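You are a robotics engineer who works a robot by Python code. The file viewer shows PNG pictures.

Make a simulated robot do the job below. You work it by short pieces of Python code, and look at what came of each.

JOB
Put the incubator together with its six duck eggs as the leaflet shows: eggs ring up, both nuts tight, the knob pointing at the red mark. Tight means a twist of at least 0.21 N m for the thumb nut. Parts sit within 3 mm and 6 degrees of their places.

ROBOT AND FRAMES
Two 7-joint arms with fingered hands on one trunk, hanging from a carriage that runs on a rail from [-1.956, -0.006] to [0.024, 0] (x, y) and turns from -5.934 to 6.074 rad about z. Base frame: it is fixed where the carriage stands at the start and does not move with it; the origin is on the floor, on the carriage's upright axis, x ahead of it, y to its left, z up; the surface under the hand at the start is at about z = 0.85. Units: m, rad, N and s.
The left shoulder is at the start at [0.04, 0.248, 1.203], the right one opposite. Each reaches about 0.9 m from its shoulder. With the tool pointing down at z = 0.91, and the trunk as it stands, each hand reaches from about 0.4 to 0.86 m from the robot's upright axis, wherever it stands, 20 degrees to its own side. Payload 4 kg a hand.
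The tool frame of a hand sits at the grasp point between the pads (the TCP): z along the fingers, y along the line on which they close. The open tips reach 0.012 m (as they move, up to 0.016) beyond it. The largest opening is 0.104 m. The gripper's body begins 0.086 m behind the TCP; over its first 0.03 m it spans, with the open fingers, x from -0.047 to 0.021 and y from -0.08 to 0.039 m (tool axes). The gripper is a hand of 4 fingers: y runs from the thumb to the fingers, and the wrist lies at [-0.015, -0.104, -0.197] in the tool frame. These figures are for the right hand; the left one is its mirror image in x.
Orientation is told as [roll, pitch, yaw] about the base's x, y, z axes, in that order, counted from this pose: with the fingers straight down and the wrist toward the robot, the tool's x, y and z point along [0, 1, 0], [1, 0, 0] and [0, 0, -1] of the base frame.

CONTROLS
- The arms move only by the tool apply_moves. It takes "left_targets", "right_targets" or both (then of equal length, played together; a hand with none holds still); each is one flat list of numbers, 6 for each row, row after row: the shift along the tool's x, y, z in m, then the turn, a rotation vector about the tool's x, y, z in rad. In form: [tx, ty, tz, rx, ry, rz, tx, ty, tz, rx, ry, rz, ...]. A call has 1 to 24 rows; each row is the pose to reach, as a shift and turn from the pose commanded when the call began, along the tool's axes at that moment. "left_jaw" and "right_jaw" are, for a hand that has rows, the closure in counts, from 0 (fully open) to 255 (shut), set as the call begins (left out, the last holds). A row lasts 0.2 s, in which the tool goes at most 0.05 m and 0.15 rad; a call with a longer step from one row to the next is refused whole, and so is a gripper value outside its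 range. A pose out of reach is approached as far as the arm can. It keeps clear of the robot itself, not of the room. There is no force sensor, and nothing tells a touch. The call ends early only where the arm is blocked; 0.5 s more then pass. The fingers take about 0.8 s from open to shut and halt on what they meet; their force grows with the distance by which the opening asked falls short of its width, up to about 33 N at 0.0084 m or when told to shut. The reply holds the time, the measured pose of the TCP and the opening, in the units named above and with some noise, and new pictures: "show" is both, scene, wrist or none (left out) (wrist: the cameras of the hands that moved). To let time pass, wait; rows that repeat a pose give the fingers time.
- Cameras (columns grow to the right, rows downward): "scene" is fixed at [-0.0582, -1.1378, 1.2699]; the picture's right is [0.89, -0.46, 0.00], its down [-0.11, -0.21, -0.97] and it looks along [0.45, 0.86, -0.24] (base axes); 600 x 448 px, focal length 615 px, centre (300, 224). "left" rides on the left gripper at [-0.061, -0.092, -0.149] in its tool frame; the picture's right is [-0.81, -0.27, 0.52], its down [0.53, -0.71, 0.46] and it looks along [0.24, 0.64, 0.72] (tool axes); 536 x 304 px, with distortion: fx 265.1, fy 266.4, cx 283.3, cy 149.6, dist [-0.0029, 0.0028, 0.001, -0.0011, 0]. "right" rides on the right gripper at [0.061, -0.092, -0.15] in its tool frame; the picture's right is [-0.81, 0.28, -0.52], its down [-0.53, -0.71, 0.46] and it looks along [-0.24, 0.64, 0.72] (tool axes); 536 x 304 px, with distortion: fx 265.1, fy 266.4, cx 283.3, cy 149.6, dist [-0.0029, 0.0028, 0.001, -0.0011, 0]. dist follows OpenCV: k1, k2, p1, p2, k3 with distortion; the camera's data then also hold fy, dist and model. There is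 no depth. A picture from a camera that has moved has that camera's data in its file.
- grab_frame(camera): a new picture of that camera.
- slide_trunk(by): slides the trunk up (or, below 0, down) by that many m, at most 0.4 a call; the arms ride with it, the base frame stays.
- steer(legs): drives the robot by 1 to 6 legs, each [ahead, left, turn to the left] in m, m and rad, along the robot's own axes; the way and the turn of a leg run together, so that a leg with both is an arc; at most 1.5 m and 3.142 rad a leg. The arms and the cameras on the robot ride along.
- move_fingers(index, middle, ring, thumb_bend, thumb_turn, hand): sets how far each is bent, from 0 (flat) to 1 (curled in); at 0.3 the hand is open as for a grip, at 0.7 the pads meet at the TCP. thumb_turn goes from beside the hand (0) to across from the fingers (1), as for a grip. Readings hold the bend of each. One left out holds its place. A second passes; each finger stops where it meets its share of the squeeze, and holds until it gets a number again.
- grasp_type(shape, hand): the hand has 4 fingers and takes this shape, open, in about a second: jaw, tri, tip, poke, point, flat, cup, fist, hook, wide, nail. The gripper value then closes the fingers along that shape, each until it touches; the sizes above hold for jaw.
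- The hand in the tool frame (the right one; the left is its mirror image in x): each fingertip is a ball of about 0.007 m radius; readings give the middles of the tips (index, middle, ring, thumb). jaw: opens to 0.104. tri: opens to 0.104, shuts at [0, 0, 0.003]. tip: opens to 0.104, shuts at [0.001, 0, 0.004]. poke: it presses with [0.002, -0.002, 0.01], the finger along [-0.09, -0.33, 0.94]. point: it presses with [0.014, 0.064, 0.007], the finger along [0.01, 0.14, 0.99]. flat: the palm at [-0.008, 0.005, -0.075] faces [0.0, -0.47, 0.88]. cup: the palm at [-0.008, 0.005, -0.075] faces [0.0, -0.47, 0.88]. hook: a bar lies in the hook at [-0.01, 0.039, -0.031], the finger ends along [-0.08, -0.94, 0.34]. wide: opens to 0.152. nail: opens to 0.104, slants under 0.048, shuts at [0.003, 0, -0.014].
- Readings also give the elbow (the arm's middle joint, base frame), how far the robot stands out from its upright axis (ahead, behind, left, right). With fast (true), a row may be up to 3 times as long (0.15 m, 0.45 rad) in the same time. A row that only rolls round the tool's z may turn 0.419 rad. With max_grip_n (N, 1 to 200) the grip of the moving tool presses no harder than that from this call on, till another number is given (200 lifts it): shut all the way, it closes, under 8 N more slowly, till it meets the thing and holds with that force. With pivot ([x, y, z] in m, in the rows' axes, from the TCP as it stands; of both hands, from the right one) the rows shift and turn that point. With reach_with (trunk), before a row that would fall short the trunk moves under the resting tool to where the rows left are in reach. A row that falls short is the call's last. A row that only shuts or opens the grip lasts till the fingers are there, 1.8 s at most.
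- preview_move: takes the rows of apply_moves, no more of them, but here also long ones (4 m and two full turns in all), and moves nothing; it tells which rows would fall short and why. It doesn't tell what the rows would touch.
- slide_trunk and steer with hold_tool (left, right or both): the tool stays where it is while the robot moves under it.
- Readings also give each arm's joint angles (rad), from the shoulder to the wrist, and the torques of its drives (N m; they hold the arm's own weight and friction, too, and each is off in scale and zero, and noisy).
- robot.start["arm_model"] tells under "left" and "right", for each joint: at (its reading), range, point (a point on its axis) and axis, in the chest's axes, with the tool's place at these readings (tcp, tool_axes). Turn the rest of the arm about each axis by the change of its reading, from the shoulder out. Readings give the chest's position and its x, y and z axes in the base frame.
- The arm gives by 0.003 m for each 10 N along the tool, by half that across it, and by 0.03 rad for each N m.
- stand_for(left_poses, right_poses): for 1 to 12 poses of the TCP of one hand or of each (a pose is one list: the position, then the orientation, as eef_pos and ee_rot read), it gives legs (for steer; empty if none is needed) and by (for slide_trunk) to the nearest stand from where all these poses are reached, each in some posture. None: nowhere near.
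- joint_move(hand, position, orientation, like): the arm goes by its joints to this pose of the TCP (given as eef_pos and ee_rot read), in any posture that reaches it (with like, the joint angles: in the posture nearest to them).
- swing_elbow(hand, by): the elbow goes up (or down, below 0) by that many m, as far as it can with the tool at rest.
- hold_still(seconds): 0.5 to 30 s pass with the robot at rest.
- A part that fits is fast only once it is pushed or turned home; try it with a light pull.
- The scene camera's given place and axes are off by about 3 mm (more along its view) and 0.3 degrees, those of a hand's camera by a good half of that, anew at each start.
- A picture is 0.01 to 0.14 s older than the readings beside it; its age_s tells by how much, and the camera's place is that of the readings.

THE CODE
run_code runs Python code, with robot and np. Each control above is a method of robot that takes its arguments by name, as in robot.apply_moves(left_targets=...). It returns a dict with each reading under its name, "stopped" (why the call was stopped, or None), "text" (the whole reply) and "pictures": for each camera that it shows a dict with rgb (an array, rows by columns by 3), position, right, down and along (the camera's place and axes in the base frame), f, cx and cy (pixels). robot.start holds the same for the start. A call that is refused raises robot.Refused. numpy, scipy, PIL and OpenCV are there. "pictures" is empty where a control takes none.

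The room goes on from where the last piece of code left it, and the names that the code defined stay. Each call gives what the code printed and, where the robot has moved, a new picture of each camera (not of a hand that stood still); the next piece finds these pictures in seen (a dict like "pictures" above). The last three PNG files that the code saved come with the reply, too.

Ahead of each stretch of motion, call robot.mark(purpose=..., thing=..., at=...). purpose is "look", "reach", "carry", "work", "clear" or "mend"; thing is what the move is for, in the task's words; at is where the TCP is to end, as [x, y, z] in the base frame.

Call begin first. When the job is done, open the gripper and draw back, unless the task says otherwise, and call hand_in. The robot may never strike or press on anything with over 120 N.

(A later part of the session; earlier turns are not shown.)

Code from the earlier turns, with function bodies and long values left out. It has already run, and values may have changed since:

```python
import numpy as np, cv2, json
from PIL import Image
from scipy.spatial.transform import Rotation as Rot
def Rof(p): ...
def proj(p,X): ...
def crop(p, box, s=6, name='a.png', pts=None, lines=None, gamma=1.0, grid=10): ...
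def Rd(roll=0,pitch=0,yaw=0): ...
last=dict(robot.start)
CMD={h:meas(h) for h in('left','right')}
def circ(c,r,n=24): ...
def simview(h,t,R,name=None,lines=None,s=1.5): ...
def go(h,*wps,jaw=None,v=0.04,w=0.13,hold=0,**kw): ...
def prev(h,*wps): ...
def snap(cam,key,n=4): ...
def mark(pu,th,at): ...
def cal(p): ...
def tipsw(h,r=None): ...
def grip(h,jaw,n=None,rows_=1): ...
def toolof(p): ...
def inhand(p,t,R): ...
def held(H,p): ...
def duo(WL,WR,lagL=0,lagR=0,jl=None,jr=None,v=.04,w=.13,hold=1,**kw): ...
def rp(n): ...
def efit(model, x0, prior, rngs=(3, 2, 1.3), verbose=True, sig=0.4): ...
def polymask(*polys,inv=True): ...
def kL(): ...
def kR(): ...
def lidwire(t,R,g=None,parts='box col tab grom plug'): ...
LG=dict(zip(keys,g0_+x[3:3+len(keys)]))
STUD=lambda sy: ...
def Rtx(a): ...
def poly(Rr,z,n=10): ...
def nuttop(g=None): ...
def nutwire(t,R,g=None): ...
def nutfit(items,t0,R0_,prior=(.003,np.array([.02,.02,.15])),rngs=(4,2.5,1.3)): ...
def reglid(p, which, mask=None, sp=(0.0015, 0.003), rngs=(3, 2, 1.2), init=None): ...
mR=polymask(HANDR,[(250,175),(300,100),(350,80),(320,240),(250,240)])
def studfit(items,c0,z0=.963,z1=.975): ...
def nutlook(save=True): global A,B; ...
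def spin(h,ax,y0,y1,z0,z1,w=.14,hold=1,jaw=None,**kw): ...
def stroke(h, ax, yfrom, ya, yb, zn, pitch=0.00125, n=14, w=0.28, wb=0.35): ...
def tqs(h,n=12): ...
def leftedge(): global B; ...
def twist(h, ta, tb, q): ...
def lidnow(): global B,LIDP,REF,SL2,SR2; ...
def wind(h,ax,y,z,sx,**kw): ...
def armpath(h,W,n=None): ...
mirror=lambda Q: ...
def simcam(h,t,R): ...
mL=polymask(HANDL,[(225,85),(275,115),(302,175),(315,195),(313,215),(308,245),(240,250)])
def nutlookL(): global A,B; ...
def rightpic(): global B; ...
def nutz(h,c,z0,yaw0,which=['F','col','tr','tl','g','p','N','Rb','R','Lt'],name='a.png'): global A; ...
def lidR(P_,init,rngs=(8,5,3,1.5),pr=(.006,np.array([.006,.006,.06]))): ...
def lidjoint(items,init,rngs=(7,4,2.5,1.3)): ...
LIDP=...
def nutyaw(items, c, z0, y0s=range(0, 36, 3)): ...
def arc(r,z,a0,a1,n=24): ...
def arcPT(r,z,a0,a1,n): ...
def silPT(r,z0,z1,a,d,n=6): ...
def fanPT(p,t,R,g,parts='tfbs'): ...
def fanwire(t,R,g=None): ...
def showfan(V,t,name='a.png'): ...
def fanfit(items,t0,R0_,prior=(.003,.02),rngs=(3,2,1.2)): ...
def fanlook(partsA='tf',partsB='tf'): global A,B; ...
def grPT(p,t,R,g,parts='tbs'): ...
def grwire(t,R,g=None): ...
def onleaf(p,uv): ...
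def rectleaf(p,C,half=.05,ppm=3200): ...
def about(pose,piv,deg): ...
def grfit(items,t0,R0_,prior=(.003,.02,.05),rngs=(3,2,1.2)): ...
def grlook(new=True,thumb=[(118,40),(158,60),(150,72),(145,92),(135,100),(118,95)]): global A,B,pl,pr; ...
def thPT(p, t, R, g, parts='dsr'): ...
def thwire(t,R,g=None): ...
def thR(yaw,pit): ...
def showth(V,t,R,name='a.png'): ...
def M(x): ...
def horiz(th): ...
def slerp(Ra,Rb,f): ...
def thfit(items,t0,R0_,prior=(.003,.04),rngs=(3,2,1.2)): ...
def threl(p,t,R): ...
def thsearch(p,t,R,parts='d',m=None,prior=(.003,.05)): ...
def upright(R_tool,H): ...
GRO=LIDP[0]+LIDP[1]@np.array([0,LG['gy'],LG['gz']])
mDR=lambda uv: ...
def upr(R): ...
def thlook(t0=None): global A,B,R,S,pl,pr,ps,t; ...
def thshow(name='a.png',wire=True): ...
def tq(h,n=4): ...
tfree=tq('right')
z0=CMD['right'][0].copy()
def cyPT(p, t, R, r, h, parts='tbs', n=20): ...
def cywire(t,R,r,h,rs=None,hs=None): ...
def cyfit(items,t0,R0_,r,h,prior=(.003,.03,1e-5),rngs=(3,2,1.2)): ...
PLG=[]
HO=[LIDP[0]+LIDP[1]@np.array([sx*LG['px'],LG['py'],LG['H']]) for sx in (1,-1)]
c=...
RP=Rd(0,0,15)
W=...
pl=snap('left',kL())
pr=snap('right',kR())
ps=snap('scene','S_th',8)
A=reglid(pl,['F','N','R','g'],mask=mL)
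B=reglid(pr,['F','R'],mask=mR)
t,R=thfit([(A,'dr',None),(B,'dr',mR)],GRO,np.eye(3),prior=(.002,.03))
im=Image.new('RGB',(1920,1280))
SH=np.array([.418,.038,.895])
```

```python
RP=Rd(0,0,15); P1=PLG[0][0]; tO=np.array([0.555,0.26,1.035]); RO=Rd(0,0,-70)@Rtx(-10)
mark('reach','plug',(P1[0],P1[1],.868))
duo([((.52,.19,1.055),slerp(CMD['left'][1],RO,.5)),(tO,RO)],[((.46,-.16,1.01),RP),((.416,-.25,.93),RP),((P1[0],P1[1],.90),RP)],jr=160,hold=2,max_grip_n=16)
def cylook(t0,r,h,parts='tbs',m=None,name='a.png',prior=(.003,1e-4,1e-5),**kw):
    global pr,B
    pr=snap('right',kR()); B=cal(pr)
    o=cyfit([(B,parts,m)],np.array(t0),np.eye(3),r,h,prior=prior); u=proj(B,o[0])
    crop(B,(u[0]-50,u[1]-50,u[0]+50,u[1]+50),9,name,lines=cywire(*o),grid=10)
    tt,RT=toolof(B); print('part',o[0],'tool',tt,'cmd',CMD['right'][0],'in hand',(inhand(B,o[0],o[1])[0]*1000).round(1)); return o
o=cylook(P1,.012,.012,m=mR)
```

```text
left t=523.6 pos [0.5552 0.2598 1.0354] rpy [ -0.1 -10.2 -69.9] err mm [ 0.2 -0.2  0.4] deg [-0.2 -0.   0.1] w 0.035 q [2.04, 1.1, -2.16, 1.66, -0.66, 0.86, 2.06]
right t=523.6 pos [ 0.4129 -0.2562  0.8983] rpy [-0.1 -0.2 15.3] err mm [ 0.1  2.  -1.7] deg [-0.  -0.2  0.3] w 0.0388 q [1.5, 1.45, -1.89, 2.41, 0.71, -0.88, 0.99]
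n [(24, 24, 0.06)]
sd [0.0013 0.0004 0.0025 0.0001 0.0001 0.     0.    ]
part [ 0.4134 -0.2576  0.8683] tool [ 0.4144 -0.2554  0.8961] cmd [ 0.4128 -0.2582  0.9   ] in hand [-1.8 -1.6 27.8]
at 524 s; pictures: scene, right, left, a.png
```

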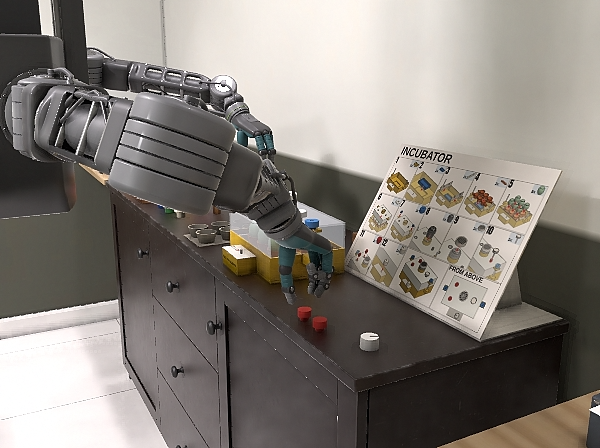

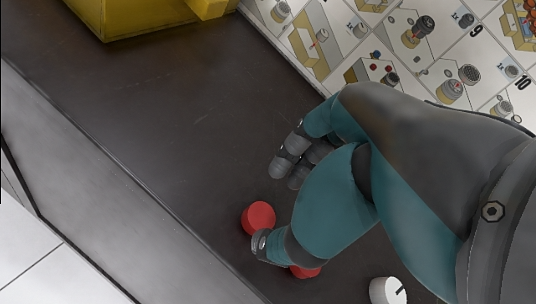

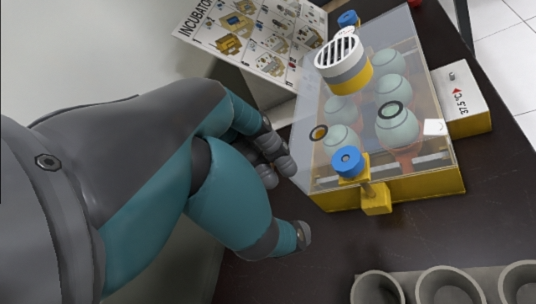

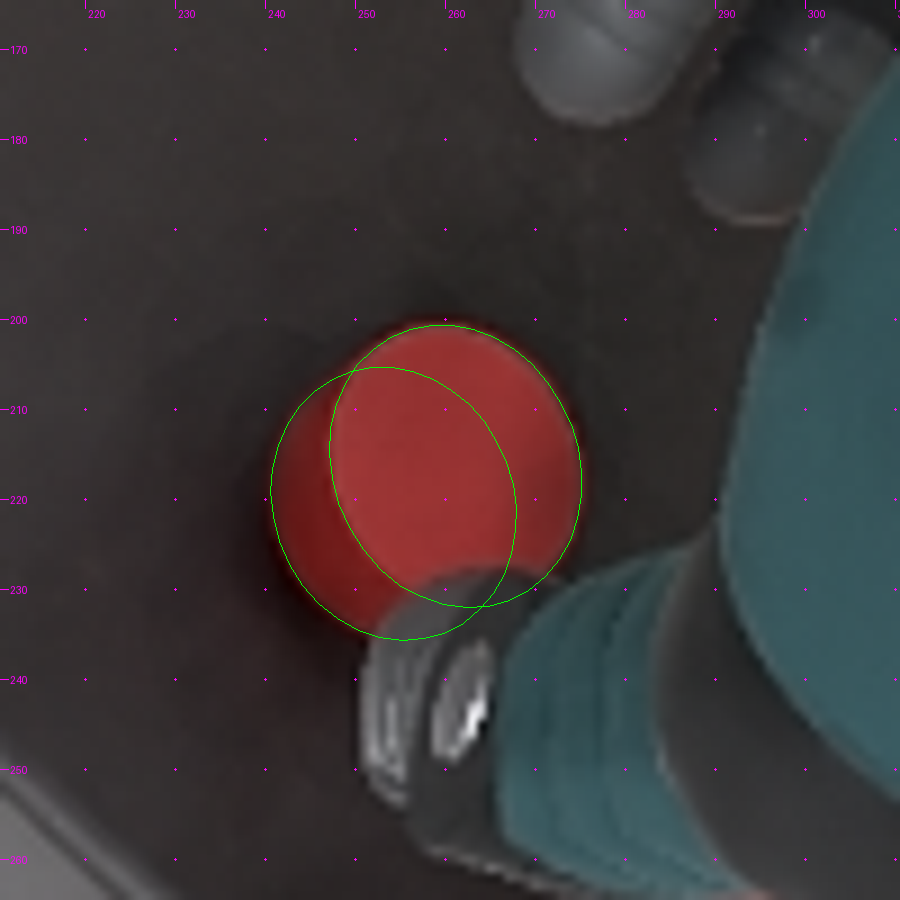

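```python
go('right',((P1[0]-.0003,P1[1]-.0013,.8712),RP),v=.01,hold=2)
o=cylook(o[0],.012,.012,m=mR,prior=(.002,1e-4,1e-5))
ps=snap('scene','S_pl',8); S=cal(ps); u=proj(S,P1); crop(S,(u[0]-35,u[1]-35,u[0]+35,u[1]+25),14,'b.png',grid=0,gamma=.7,pts=tipsw('right'))
```

```text
right t=524.9 pos [ 0.4116 -0.2592  0.8707] rpy [ 0.  -0.2 15.3] err mm [-0.9  0.3 -0.5] deg [ 0.  -0.2  0.3] w 0.0388 q [1.44, 1.43, -1.92, 2.37, 0.62, -0.83, 1.04]
n [(0, 0, None)]
sd [0.002  0.002  0.002  0.0001 0.0001 0.     0.    ]
part [ 0.4134 -0.2576  0.8683] tool [ 0.4141 -0.2587  0.8701] cmd [ 0.4125 -0.2595  0.8712] in hand [ 1.3 -0.4  1.8]
at 525 s; pictures: scene, right, a.png, b.png
```

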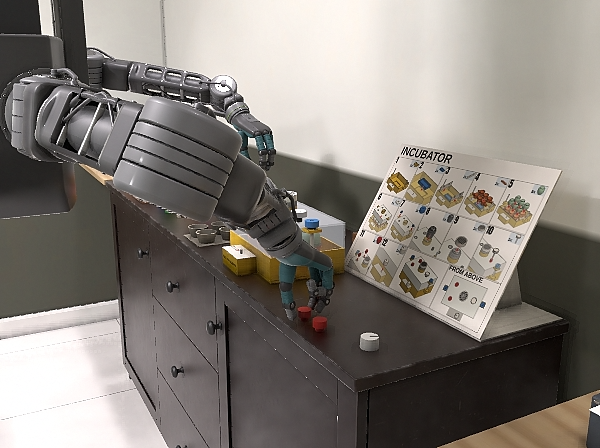

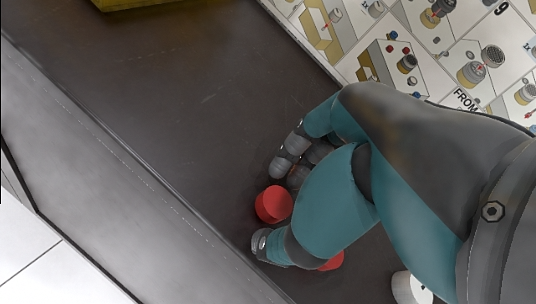

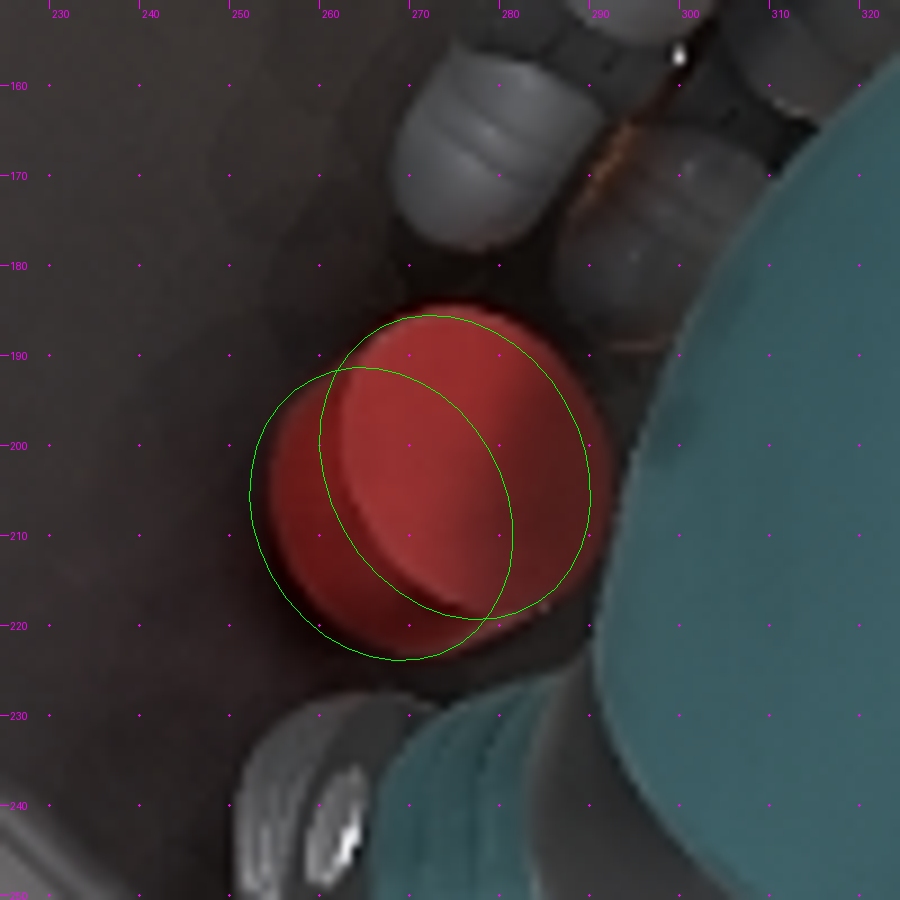

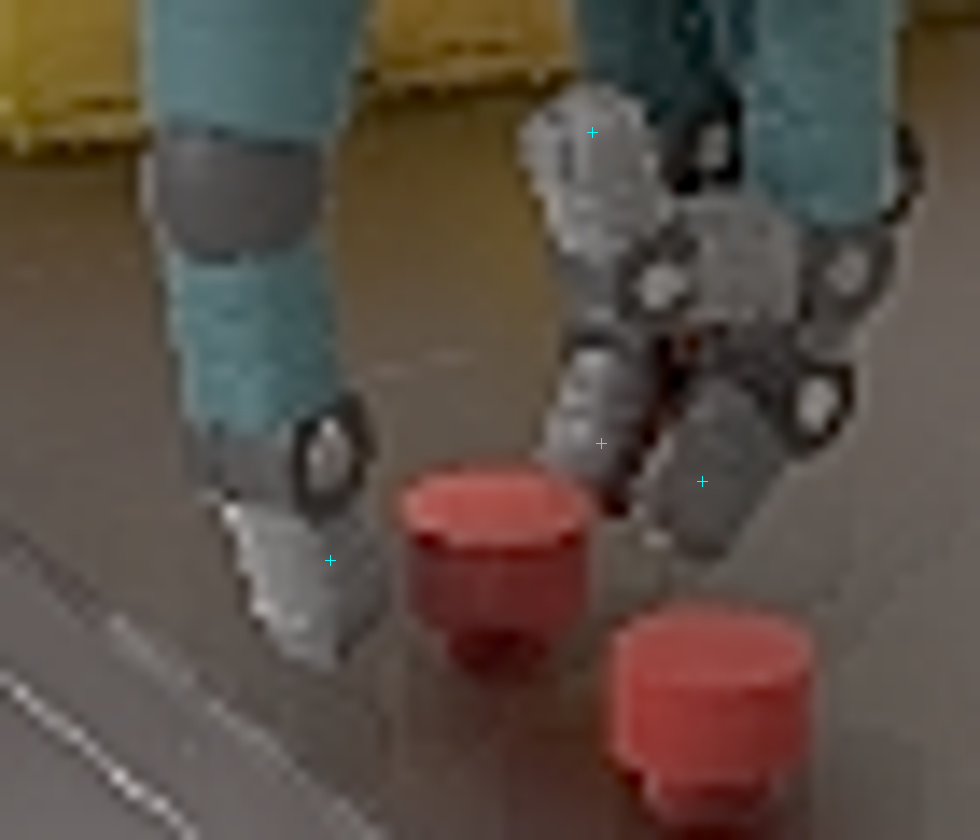

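```python
o=cylook(o[0]+[0,-.001,0],.012,.012,m=None,prior=(.003,1e-4,1e-5))
print(last['right_fingertips'])
tt,RT=toolof(B); tp=tt+np.array(last['right_fingertips'])@RT.T
crop(B,(230,140,330,260),8,'b.png',pts=tp,grid=0,lines=[[q+Rof(B).T@np.array(x) for x in circ((0,0,0),.007,24)] for q in tp])
```

```text
n [(68, 68, 0.09)]
sd [0.0006 0.0002 0.001  0.0001 0.0001 0.     0.    ]
part [ 0.4136 -0.2582  0.8706] tool [ 0.4141 -0.2587  0.8701] cmd [ 0.4125 -0.2595  0.8712] in hand [ 0.7 -0.4 -0.6]
[[0.0078, 0.0261, 0.0035], [-0.009, 0.0274, 0.0041], [-0.025, -0.0071, -0.0547], [0.0005, -0.0269, 0.0021]]
at 525 s; pictures: a.png, b.png
```

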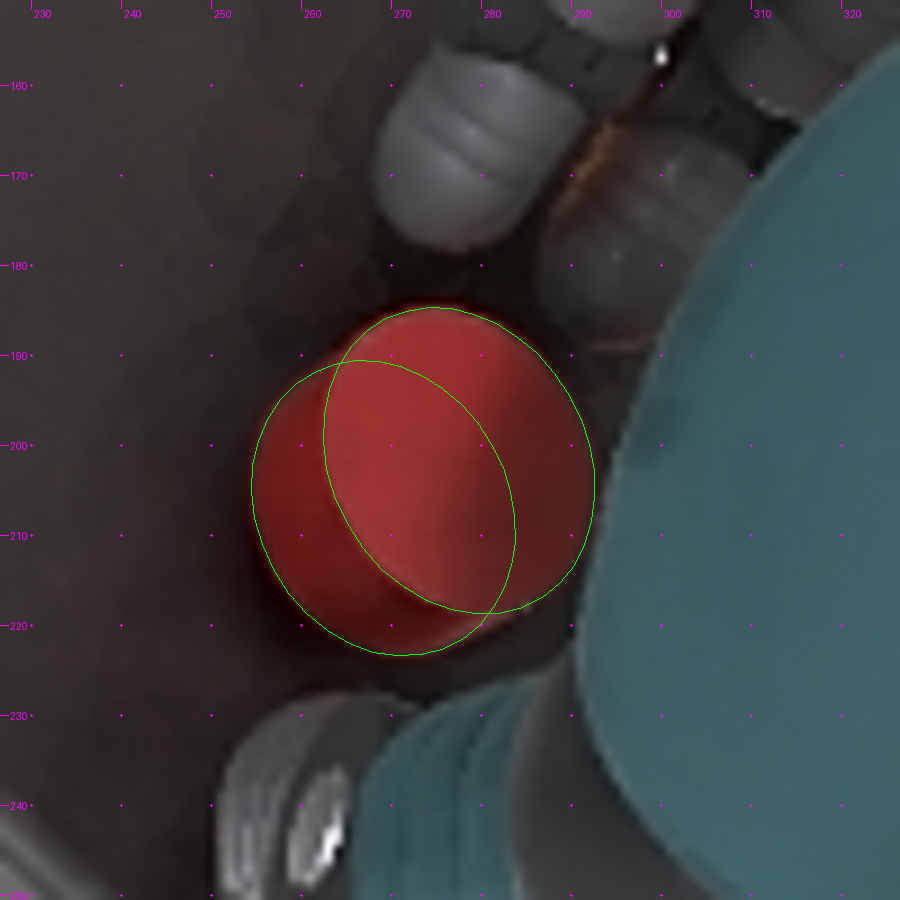

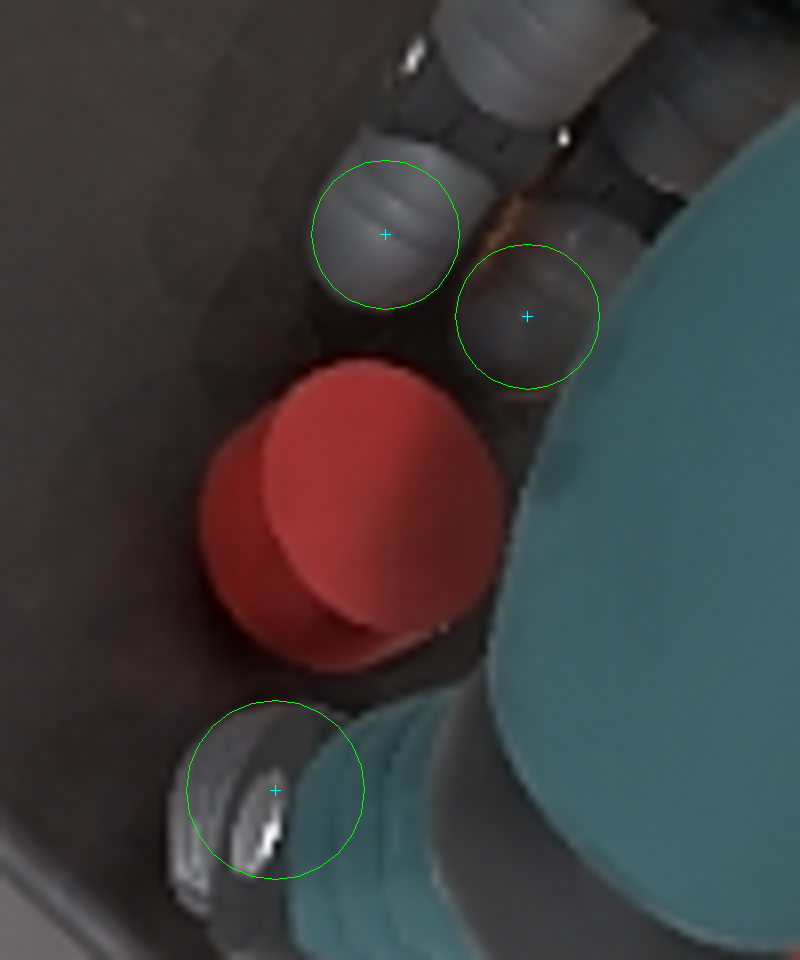

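```python
grip('right',255,16)
mark('carry','plug',HO[0]+[0,0,.014])
go('right',(CMD['right'][0]+[0,0,.035],None),v=.02,hold=1)
pr=snap('right',kR()); B=cal(pr); tt,RT=toolof(B)
mP=polymask([(230,226),(292,218),(294,200),(304,175),(340,150),(400,150),(400,304),(230,304)])
o=cyfit([(B,'tbs',mP)],tt+RT@np.array([.0003,-.0006,-.0005]),np.eye(3),.012,.012,prior=(.002,.06,1e-5)); print(o[0],o[1][:,2]); HP=inhand(B,o[0],o[1]); print(HP[0]*1000,HP[1][:,2])
ps=snap('scene','S_pl',8); S=cal(ps); u=proj(S,o[0]); 
L=cywire(*o,rs=.008,hs=.02)
a=crop(B,(235,165,315,245),10,None,lines=L,grid=0); b=crop(S,(u[0]-20,u[1]-20,u[0]+20,u[1]+20),20,None,grid=0,gamma=.7,lines=L)
im=Image.new('RGB',(1600,800)); im.paste(a,(0,0)); im.paste(b,(800,0)); im.save('a.png')
```

```text
right t=526.6 pos [ 0.4116 -0.2594  0.8709] rpy [-0.1 -0.2 15.3] err mm [-0.9  0.1 -0.3] deg [-0.  -0.2  0.3] w 0.0166 q [1.44, 1.43, -1.92, 2.37, 0.62, -0.84, 1.04]
tips [[0.0091, 0.0155, 0.0045], [-0.0079, 0.0141, 0.0047], [-0.0253, -0.0065, -0.0602], [0.0009, -0.0161, 0.0029]] [0.64, 0.64, 0.98, 0.63, 1.0]
right t=527.7 pos [ 0.4115 -0.2593  0.9058] rpy [-0.1 -0.2 15.3] err mm [-1.   0.2 -0.4] deg [-0.  -0.2  0.3] w 0.0165 q [1.49, 1.47, -1.86, 2.42, 0.74, -0.89, 0.96]
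n [(48, 58, 0.19)]
sd [0.0008 0.0003 0.0012 0.0261 0.025  0.     0.    ]
[ 0.4135 -0.2588  0.9041] [0.0418 0.0249 0.9988]
[ 0.8739 -0.2153  0.5396] [ 0.0113  0.05   -0.9987]
at 528 s; pictures: scene, right, a.png
```

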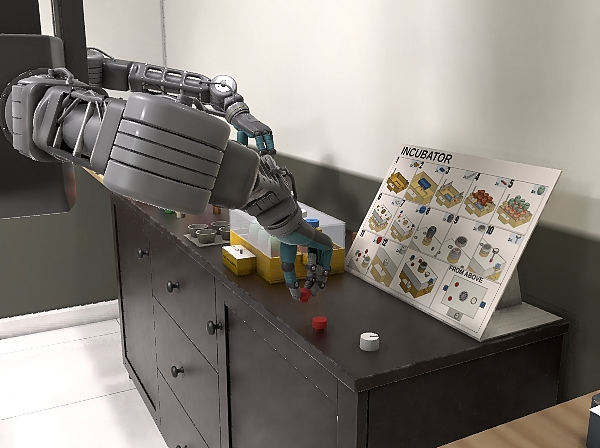

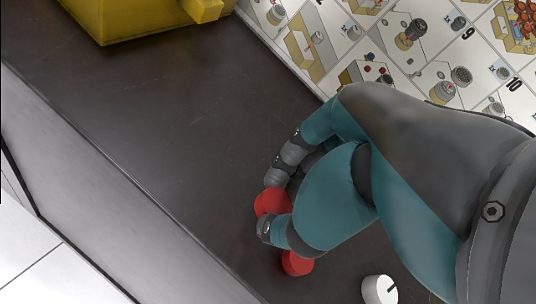

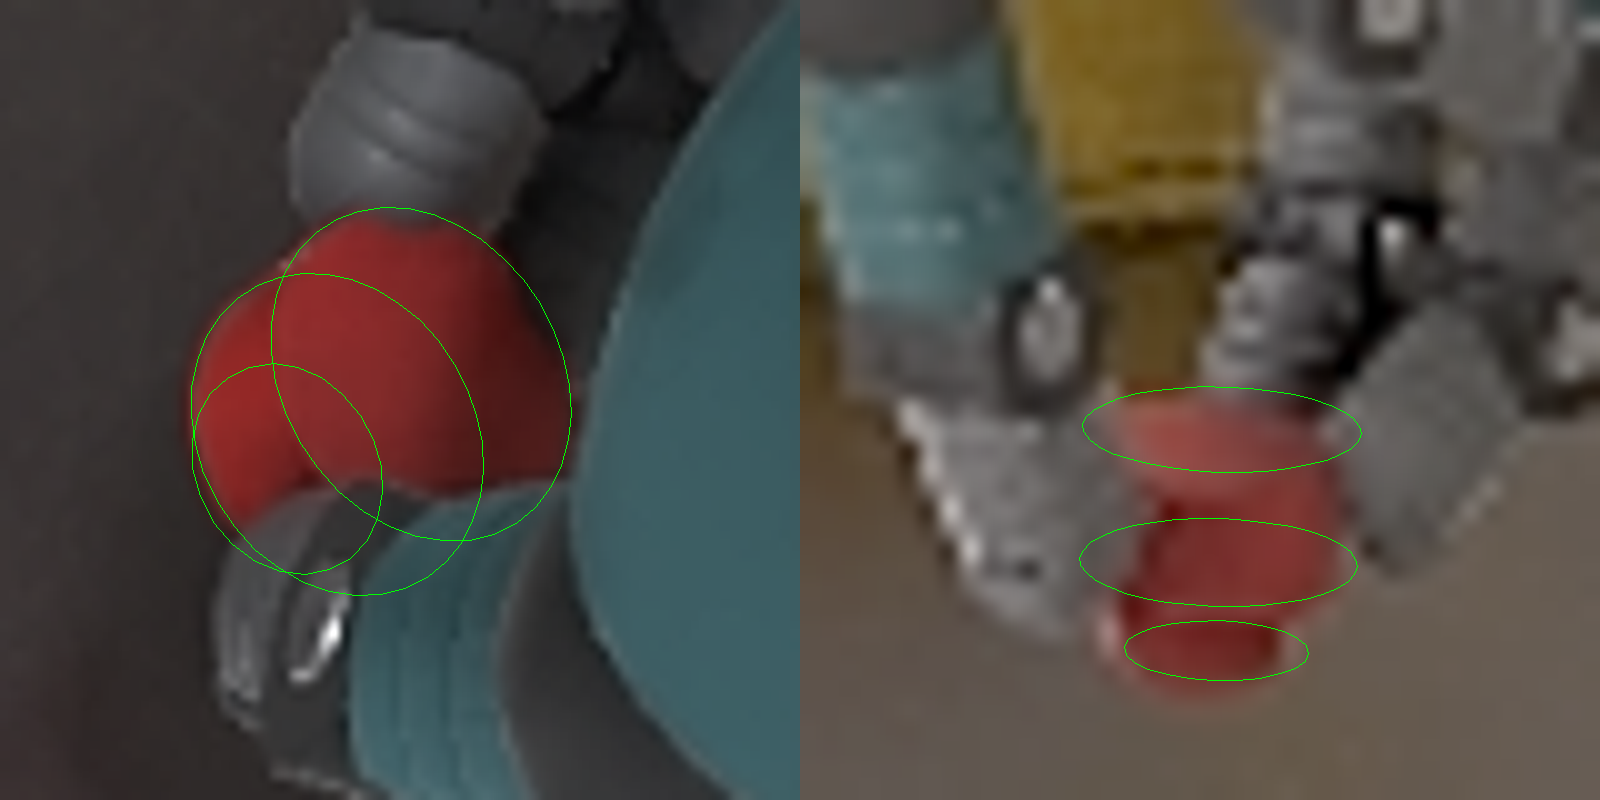

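```python
pr=snap('right',kR(),8); B=cal(pr); ps=snap('scene','S_pl',12); S=cal(ps)
mP2=polymask([(230,222),(262,212),(292,210),(294,200),(304,175),(300,150),(400,150),(400,304),(230,304)],[(262,170),(266,186),(284,190),(292,200),(300,170)])
for tx in (0,.1,.2):
    R_=Rot.from_rotvec([0,tx,0]).as_matrix()
    o=cyfit([(B,'fbs',mP2)],tt+RT@np.array([.0005,-.0003,.001]),R_,.012,.012,prior=(.003,.15,1e-5)); print(o[0],o[1][:,2])
L=cywire(*o,rs=.008,hs=.02)
im=Image.new('RGB',(1600,1600))
for j,l in enumerate([None,L]):
    a=crop(B,(235,165,315,245),10,None,lines=l,grid=10*j,gamma=.7); b=crop(S,(u[0]-20,u[1]-20,u[0]+20,u[1]+20),20,None,grid=0,gamma=.7,lines=l)
    im.paste(a,(0,800*j)); im.paste(b,(800,800*j))
im.save('a.png')
```

```text
n [(20, 20, 0.08)]
sd [0.0012 0.0005 0.0019 0.0546 0.1211 0.     0.    ]
[ 0.4135 -0.259   0.9037] [-0.003   0.0133  0.9999]
n [(22, 23, 0.09)]
sd [0.0013 0.0005 0.0021 0.0549 0.0995 0.     0.    ]
[ 0.4134 -0.2589  0.9044] [0.0562 0.0102 0.9984]
n [(22, 24, 0.14)]
sd [0.0013 0.0004 0.0022 0.0543 0.0923 0.     0.    ]
[ 0.4133 -0.2589  0.9048] [0.0946 0.0064 0.9955]
at 528 s; pictures: a.png
```

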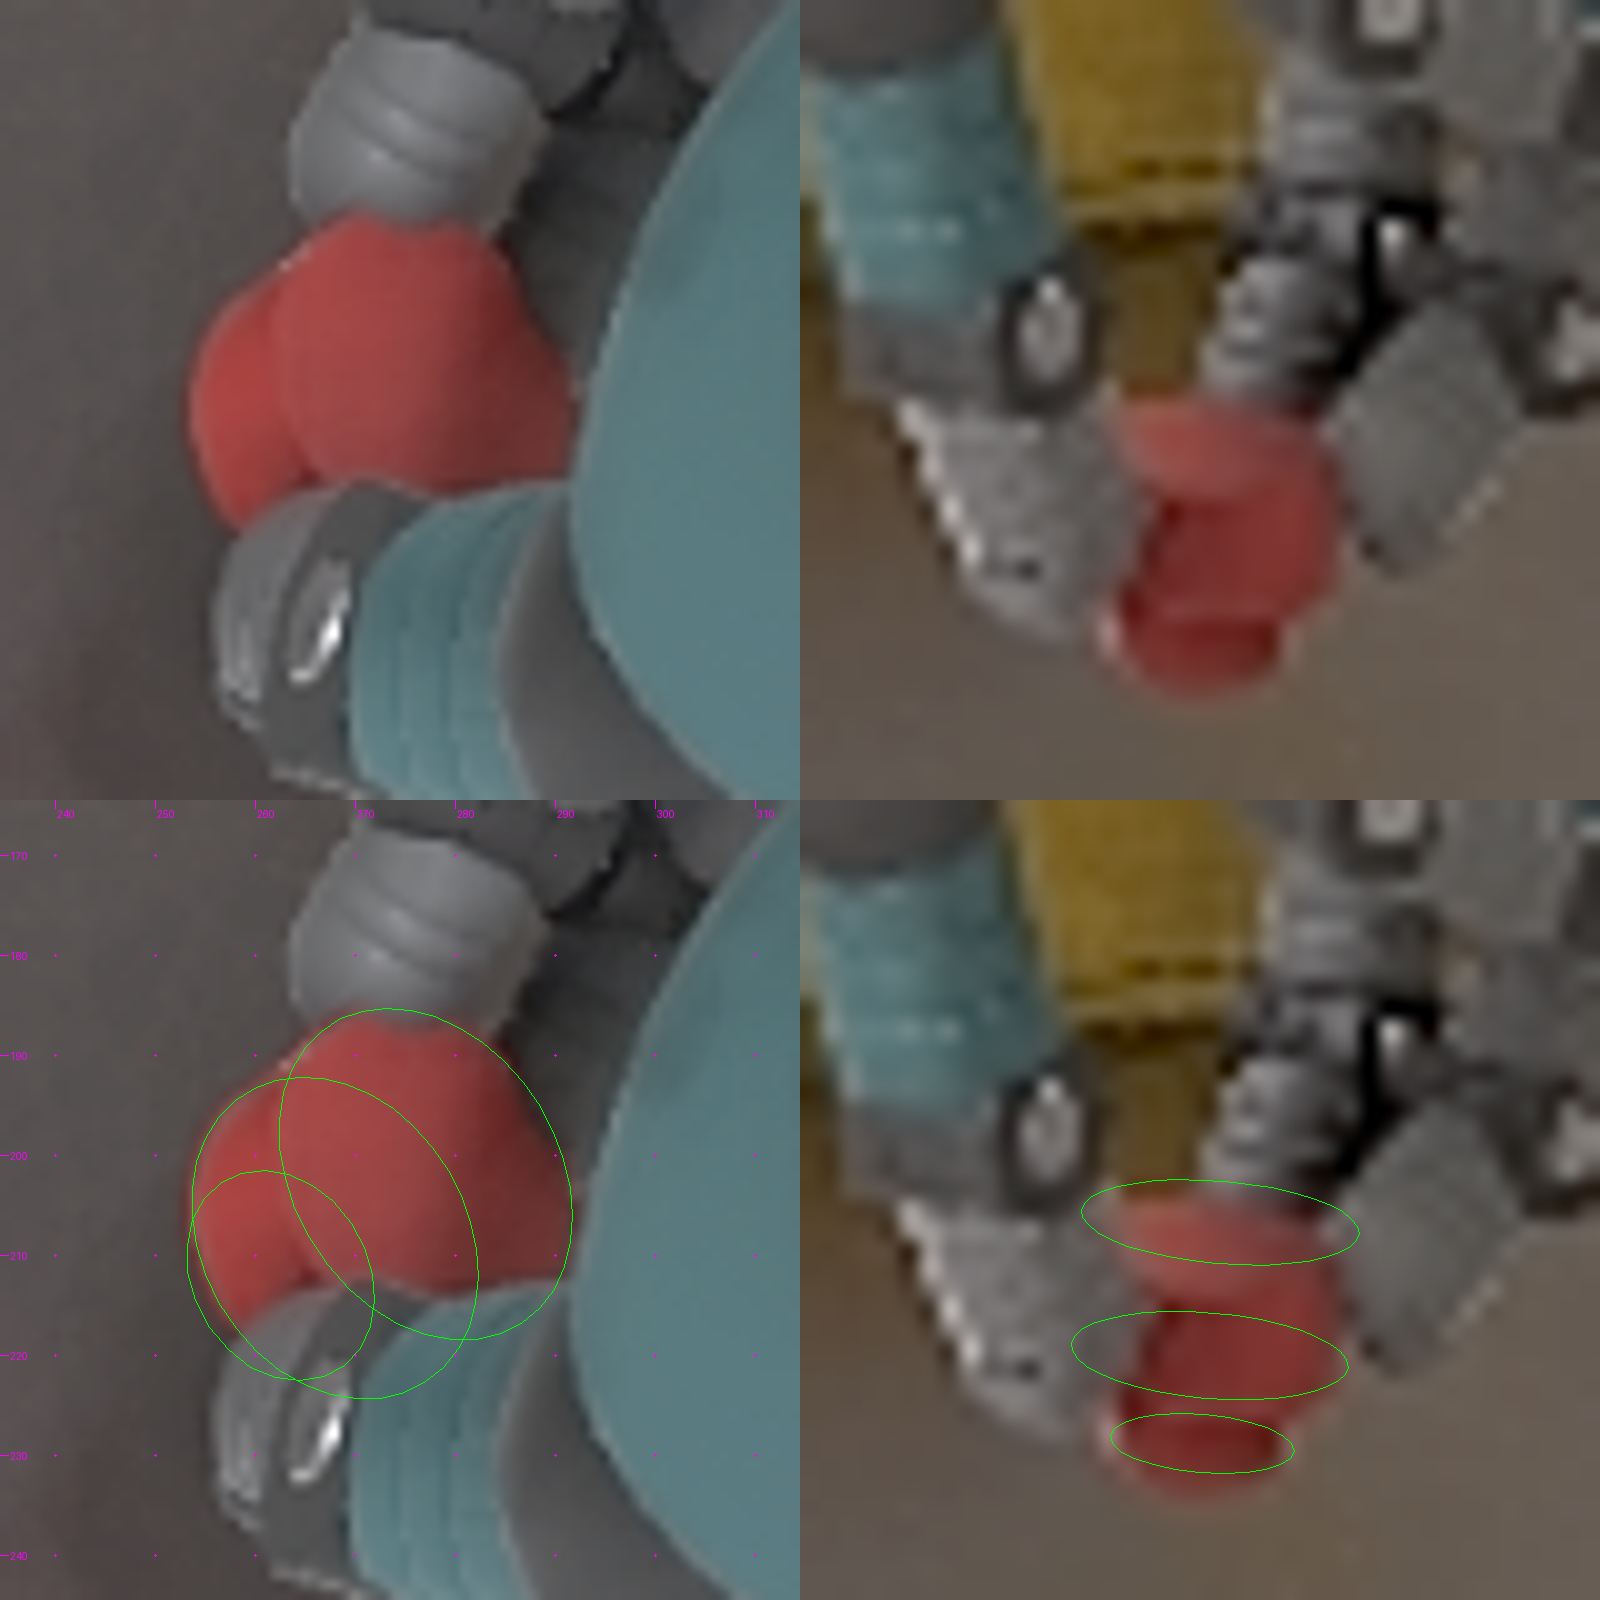

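```python
RQ=Rd(0,0,25); h1=HO[0]+[-.001,-.001,.0315]
W=[((.425,-.19,1.0),Rd(0,0,18)),((.46,-.07,1.055),Rd(0,0,21)),((.55,.10,1.055),RQ),(h1+[0,0,.025],RQ),(h1,RQ)]
r=prev('right',*W)
assert 'every row is in reach' in r['text']
go('right',*W[:-1],v=.04,quiet=True); go('right',W[-1],v=.012,hold=2)
pl=snap('left',kL()); pr=snap('right',kR())
crop(cal(pl),(260,60,440,200),8,'a.png',lines=lidwire(*LIDP)+cywire(*held(HP,cal(pr)),.012,.012,.008,.02),grid=0)
crop(cal(pr),(180,130,360,270),8,'b.png',lines=lidwire(*LIDP)+cywire(*held(HP,cal(pr)),.012,.012,.008,.02),grid=0)
```

```text
every row is in reach
right fingertips at the last pose, as now bent (base frame): [[0.581, 0.14, 0.989], [0.587, 0.124, 0.989], [0.577, 0.102, 1.058], [0.555, 0.12, 0.99]]
right t=532.3 pos [0.5714 0.1263 0.9932] rpy [ 0.1  0.  25. ] err mm [ 0.3 -0.6  0.6] deg [ 0.1  0.  -0. ] w 0.0153 q [1.65, 0.13, -1.72, 1.46, 1.11, -1.07, 1.06]
at 532 s; pictures: scene, right, a.png, b.png
```

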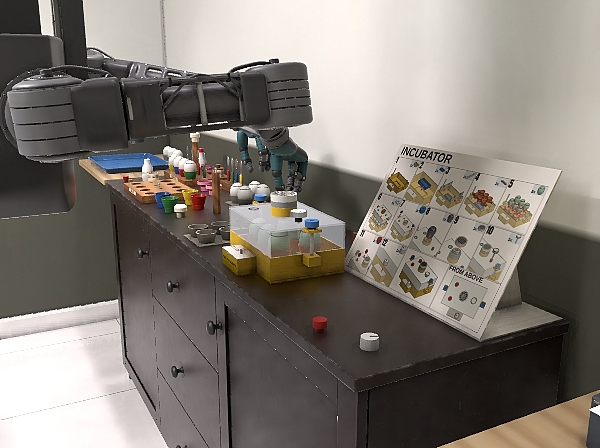

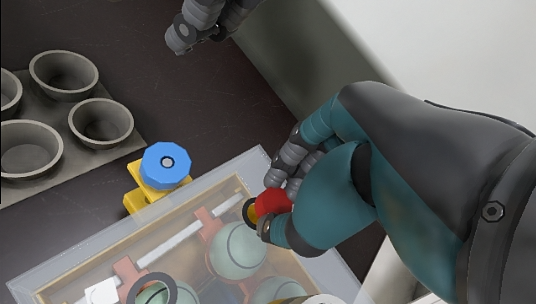

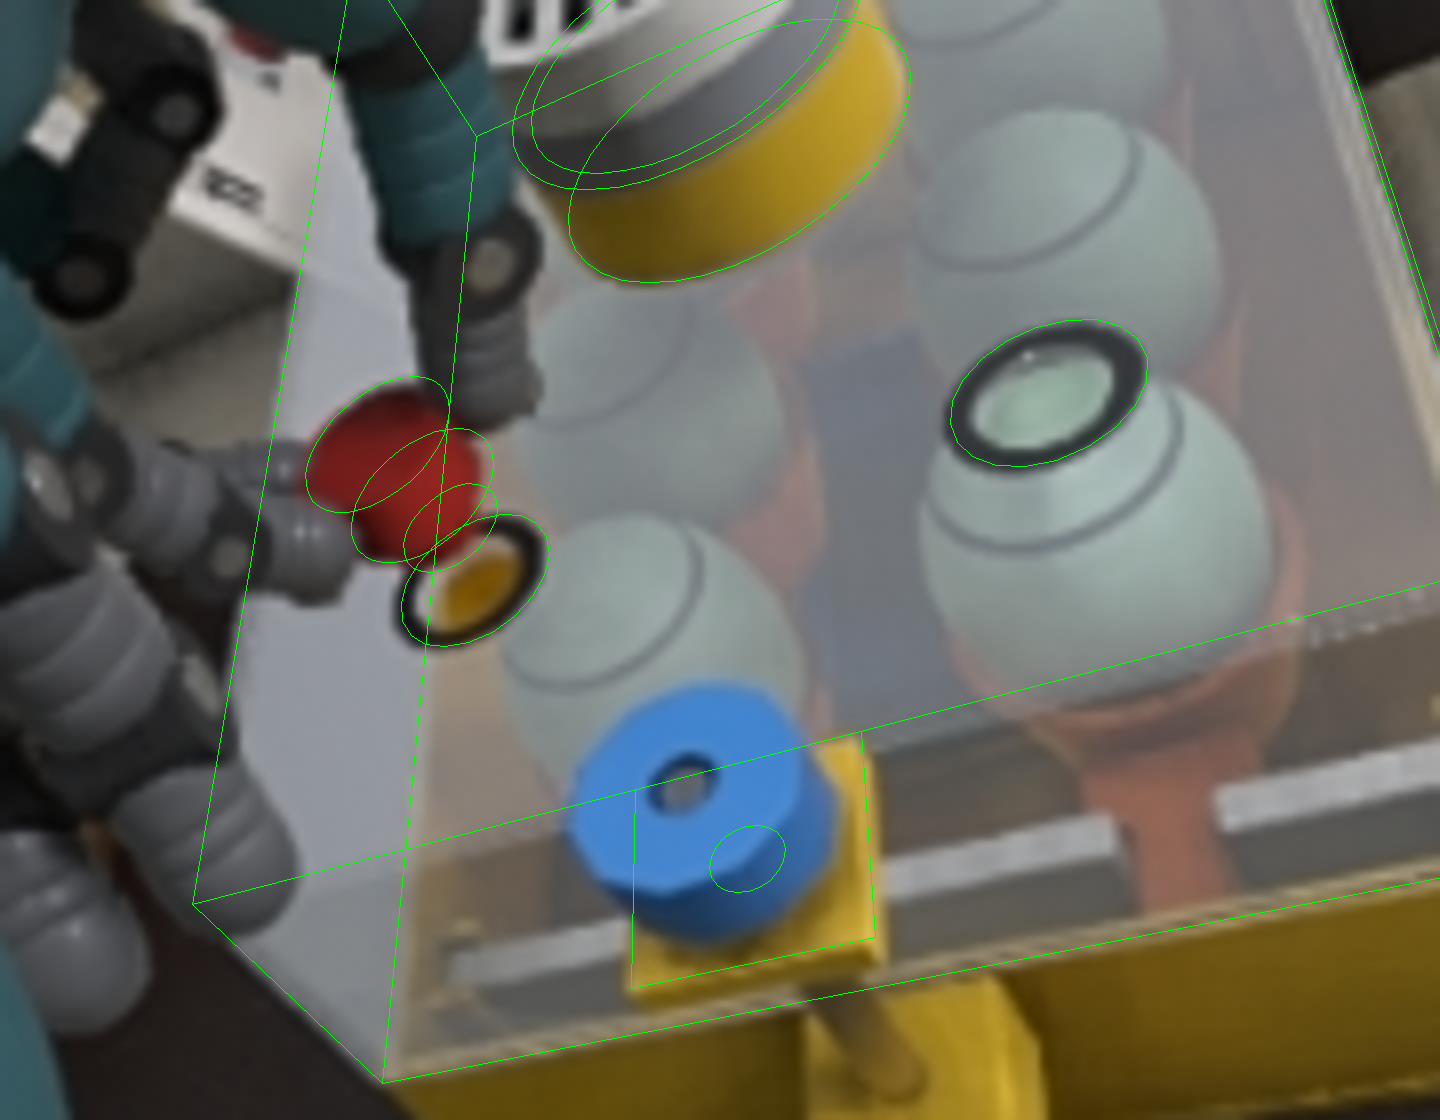

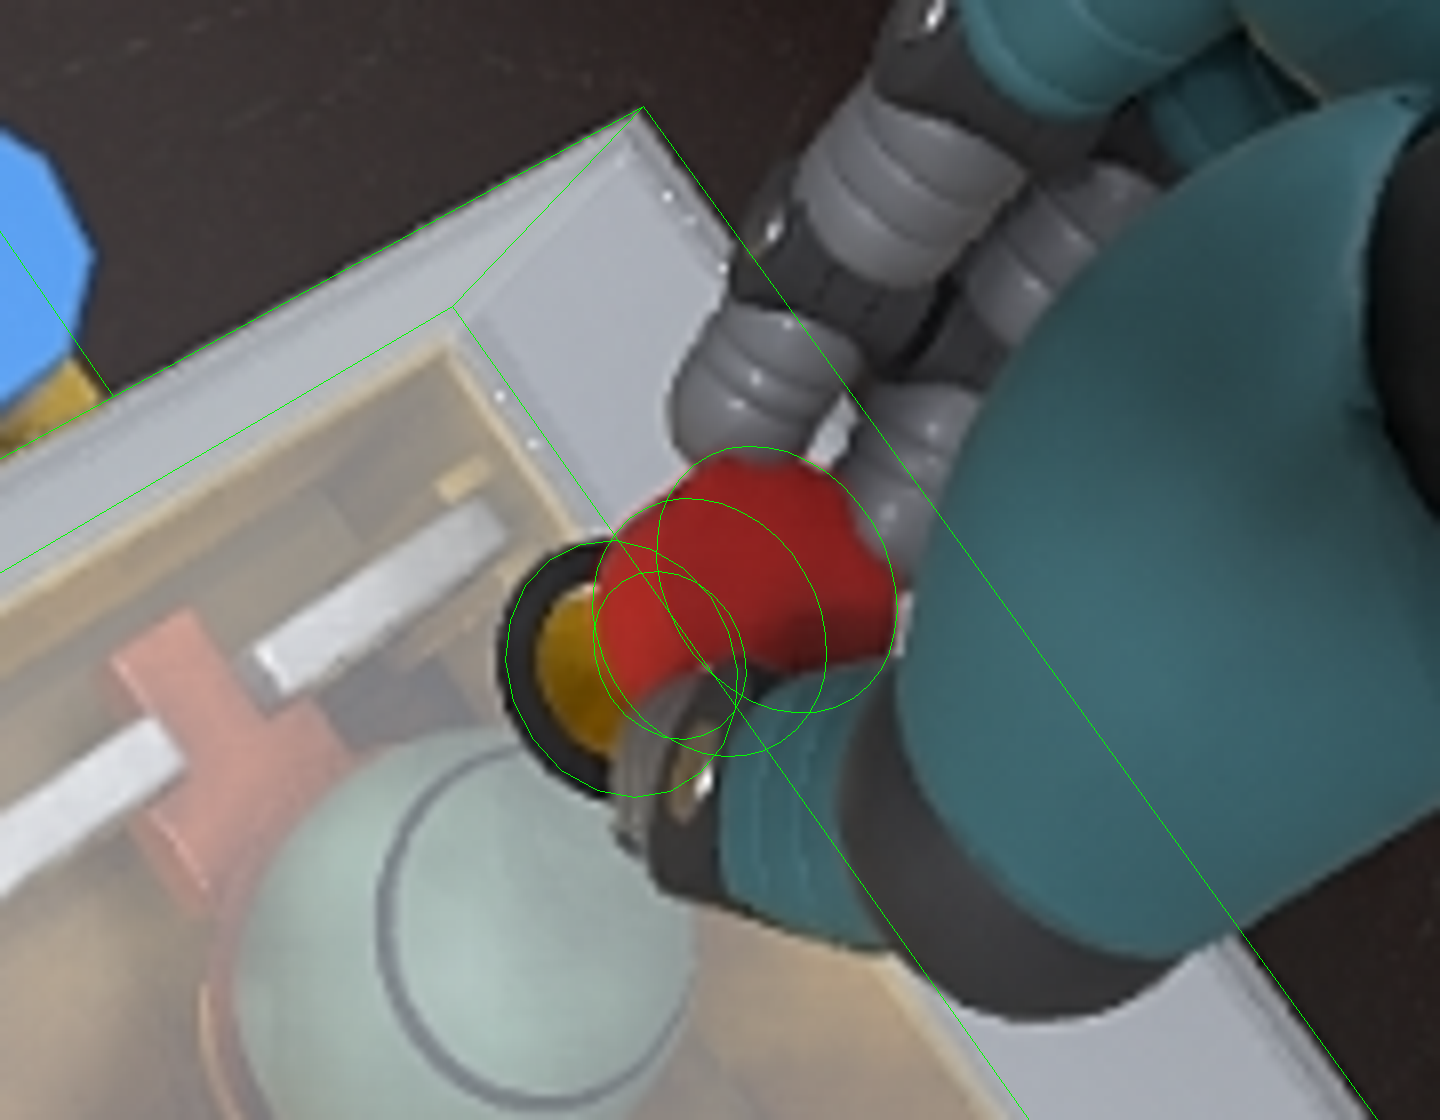

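```python
LG['pr']=.013
def ringfit(items,c0,ro=.013,ri=.009,pr_=(.002,1e-5)):
    K=[]
    def mk(c,ro,ri):
        a,b=arcPT(ro,0,0,2*np.pi*31/32,32); c_,d=arcPT(ri,0,0,2*np.pi*23/24,24); return c+np.r_[a,c_],np.r_[b,d]
    for p,m in items: P_,T_=mk(c0,ro,ri); K.append(np.ones(len(P_),bool) if m is None else m(proj(p,P_)))
    def M(x):
        P_,T_=mk(c0+[x[0],x[1],0],ro+x[2],ri+x[3]); return [(p,P_[k],T_[k]) for (p,m),k in zip(items,K)]
    x=efit(M,np.zeros(4),[pr_[0]]*2+[pr_[1]]*2,(1.8,1.2,1)); return c0+[x[0],x[1],0],ro+x[2],ri+x[3]
def plugmask(p,t,R,grow=.0145):
    q=np.concatenate([proj(p,np.array(l)) for l in cywire(t,R,grow,.013,grow-.004,.022)]); return polymask([tuple(v[0]) for v in cv2.convexHull(q.astype(np.float32))])
mRt=polymask([(252,218),(292,210),(294,200),(304,175),(262,186),(262,160),(300,120),(345,80),(536,120),(536,304),(440,304),(378,220),(320,262),(285,262),(254,240)])
def both(*ms): return lambda uv:np.all([m(uv) for m in ms],0)
def pluglook(i,prior=(.002,.06,1e-5),new=True):
    global pl,pr,A,B,o
    if new: pl=snap('left',kL(),6); pr=snap('right',kR(),6)
    t,R=held(HP,cal(pr))
    A=reglid(pl,['F','N','Lt','p'],mask=both(mL,plugmask(cal(pl),t,R))); B=reglid(pr,['F','Lt','p'],mask=both(mRt,plugmask(cal(pr),t,R)))
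    t,R=held(HP,B); print('held',((t-HO[i])*1000).round(1),R[:,2].round(3))
    o=cyfit([(A,'tbs',None),(B,'fbs',mP2)],t,R,.012,.012,prior=prior)
    print('top-hole',((o[0]-HO[i])*1000).round(1),'axis',o[1][:,2].round(3),'stem end',((o[0]-o[1][:,2]*.02-HO[i])*1000).round(1))
    L=cywire(*o,rs=.008,hs=.02)+[[HO[i]+np.array(x) for x in circ((0,0,0),r_,36)] for r_ in (.013,.009)]
    im=Image.new('RGB',(1600,1600)); u=proj(A,HO[i]+[0,0,.012]); v=proj(B,HO[i]+[0,0,.012])
    for j,l in enumerate([None,L]):
        im.paste(crop(A,(u[0]-25,u[1]-25,u[0]+25,u[1]+25),16,None,lines=l,grid=0,gamma=.7),(0,800*j)); im.paste(crop(B,(v[0]-33,v[1]-33,v[0]+33,v[1]+33),12,None,lines=l,grid=0,gamma=.7),(800,800*j))
    im.save('a.png')
pluglook(0)
t,R=o[:2]
print(ringfit([(A,plugmask(A,t,R))],HO[0],pr_=(.002,.001))); print(ringfit([(A,None)],HO[1],pr_=(.002,.001))); print(ringfit([(B,both(mRt,plugmask(B,t,R)))],HO[0])); print(HO)
```

```text
n [(136, 153, 0.14)]
sd [0.0007 0.0007 0.0006 0.0022 0.0019 0.0021]
reg [ 1.1 -0.5  0.5 -1.1 -1.2 -2.5]
n [(62, 89, 0.11)]
sd [0.0006 0.0005 0.0005 0.0024 0.0025 0.0019]
reg [ 0.6 -0.3  0.9  0.7 -0.4 -0.8]
held [ 0.4 -0.4 30. ] [0.041 0.032 0.999]
n [(53, 68, 0.16), (18, 19, 0.08)]
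sd [0.0003 0.0003 0.0003 0.0219 0.0303 0.     0.    ]
top-hole [ 0.8 -0.9 29.4] axis [0.029 0.    1.   ] stem end [ 0.3 -0.9  9.4]
n [(37, 37, 0.04)]
sd [0.0003 0.0004 0.0003 0.0003]
(array([0.5725, 0.1281, 0.9611]), np.float64(0.012553142883469164), np.float64(0.008835811049946232))
n [(56, 56, 0.05)]
sd [0.0002 0.0002 0.0002 0.0002]
(array([0.4887, 0.1317, 0.9611]), np.float64(0.01263678319457458), np.float64(0.00873467139002961))
n [(20, 20, 0.1)]
sd [0.0002 0.0002 0.     0.    ]
(array([0.5727, 0.128 , 0.9611]), np.float64(0.0130000743488718), np.float64(0.008999861485147037))
[array([0.5721, 0.1279, 0.9611]), array([0.4884, 0.1314, 0.9611])]
at 532 s; pictures: a.png
```

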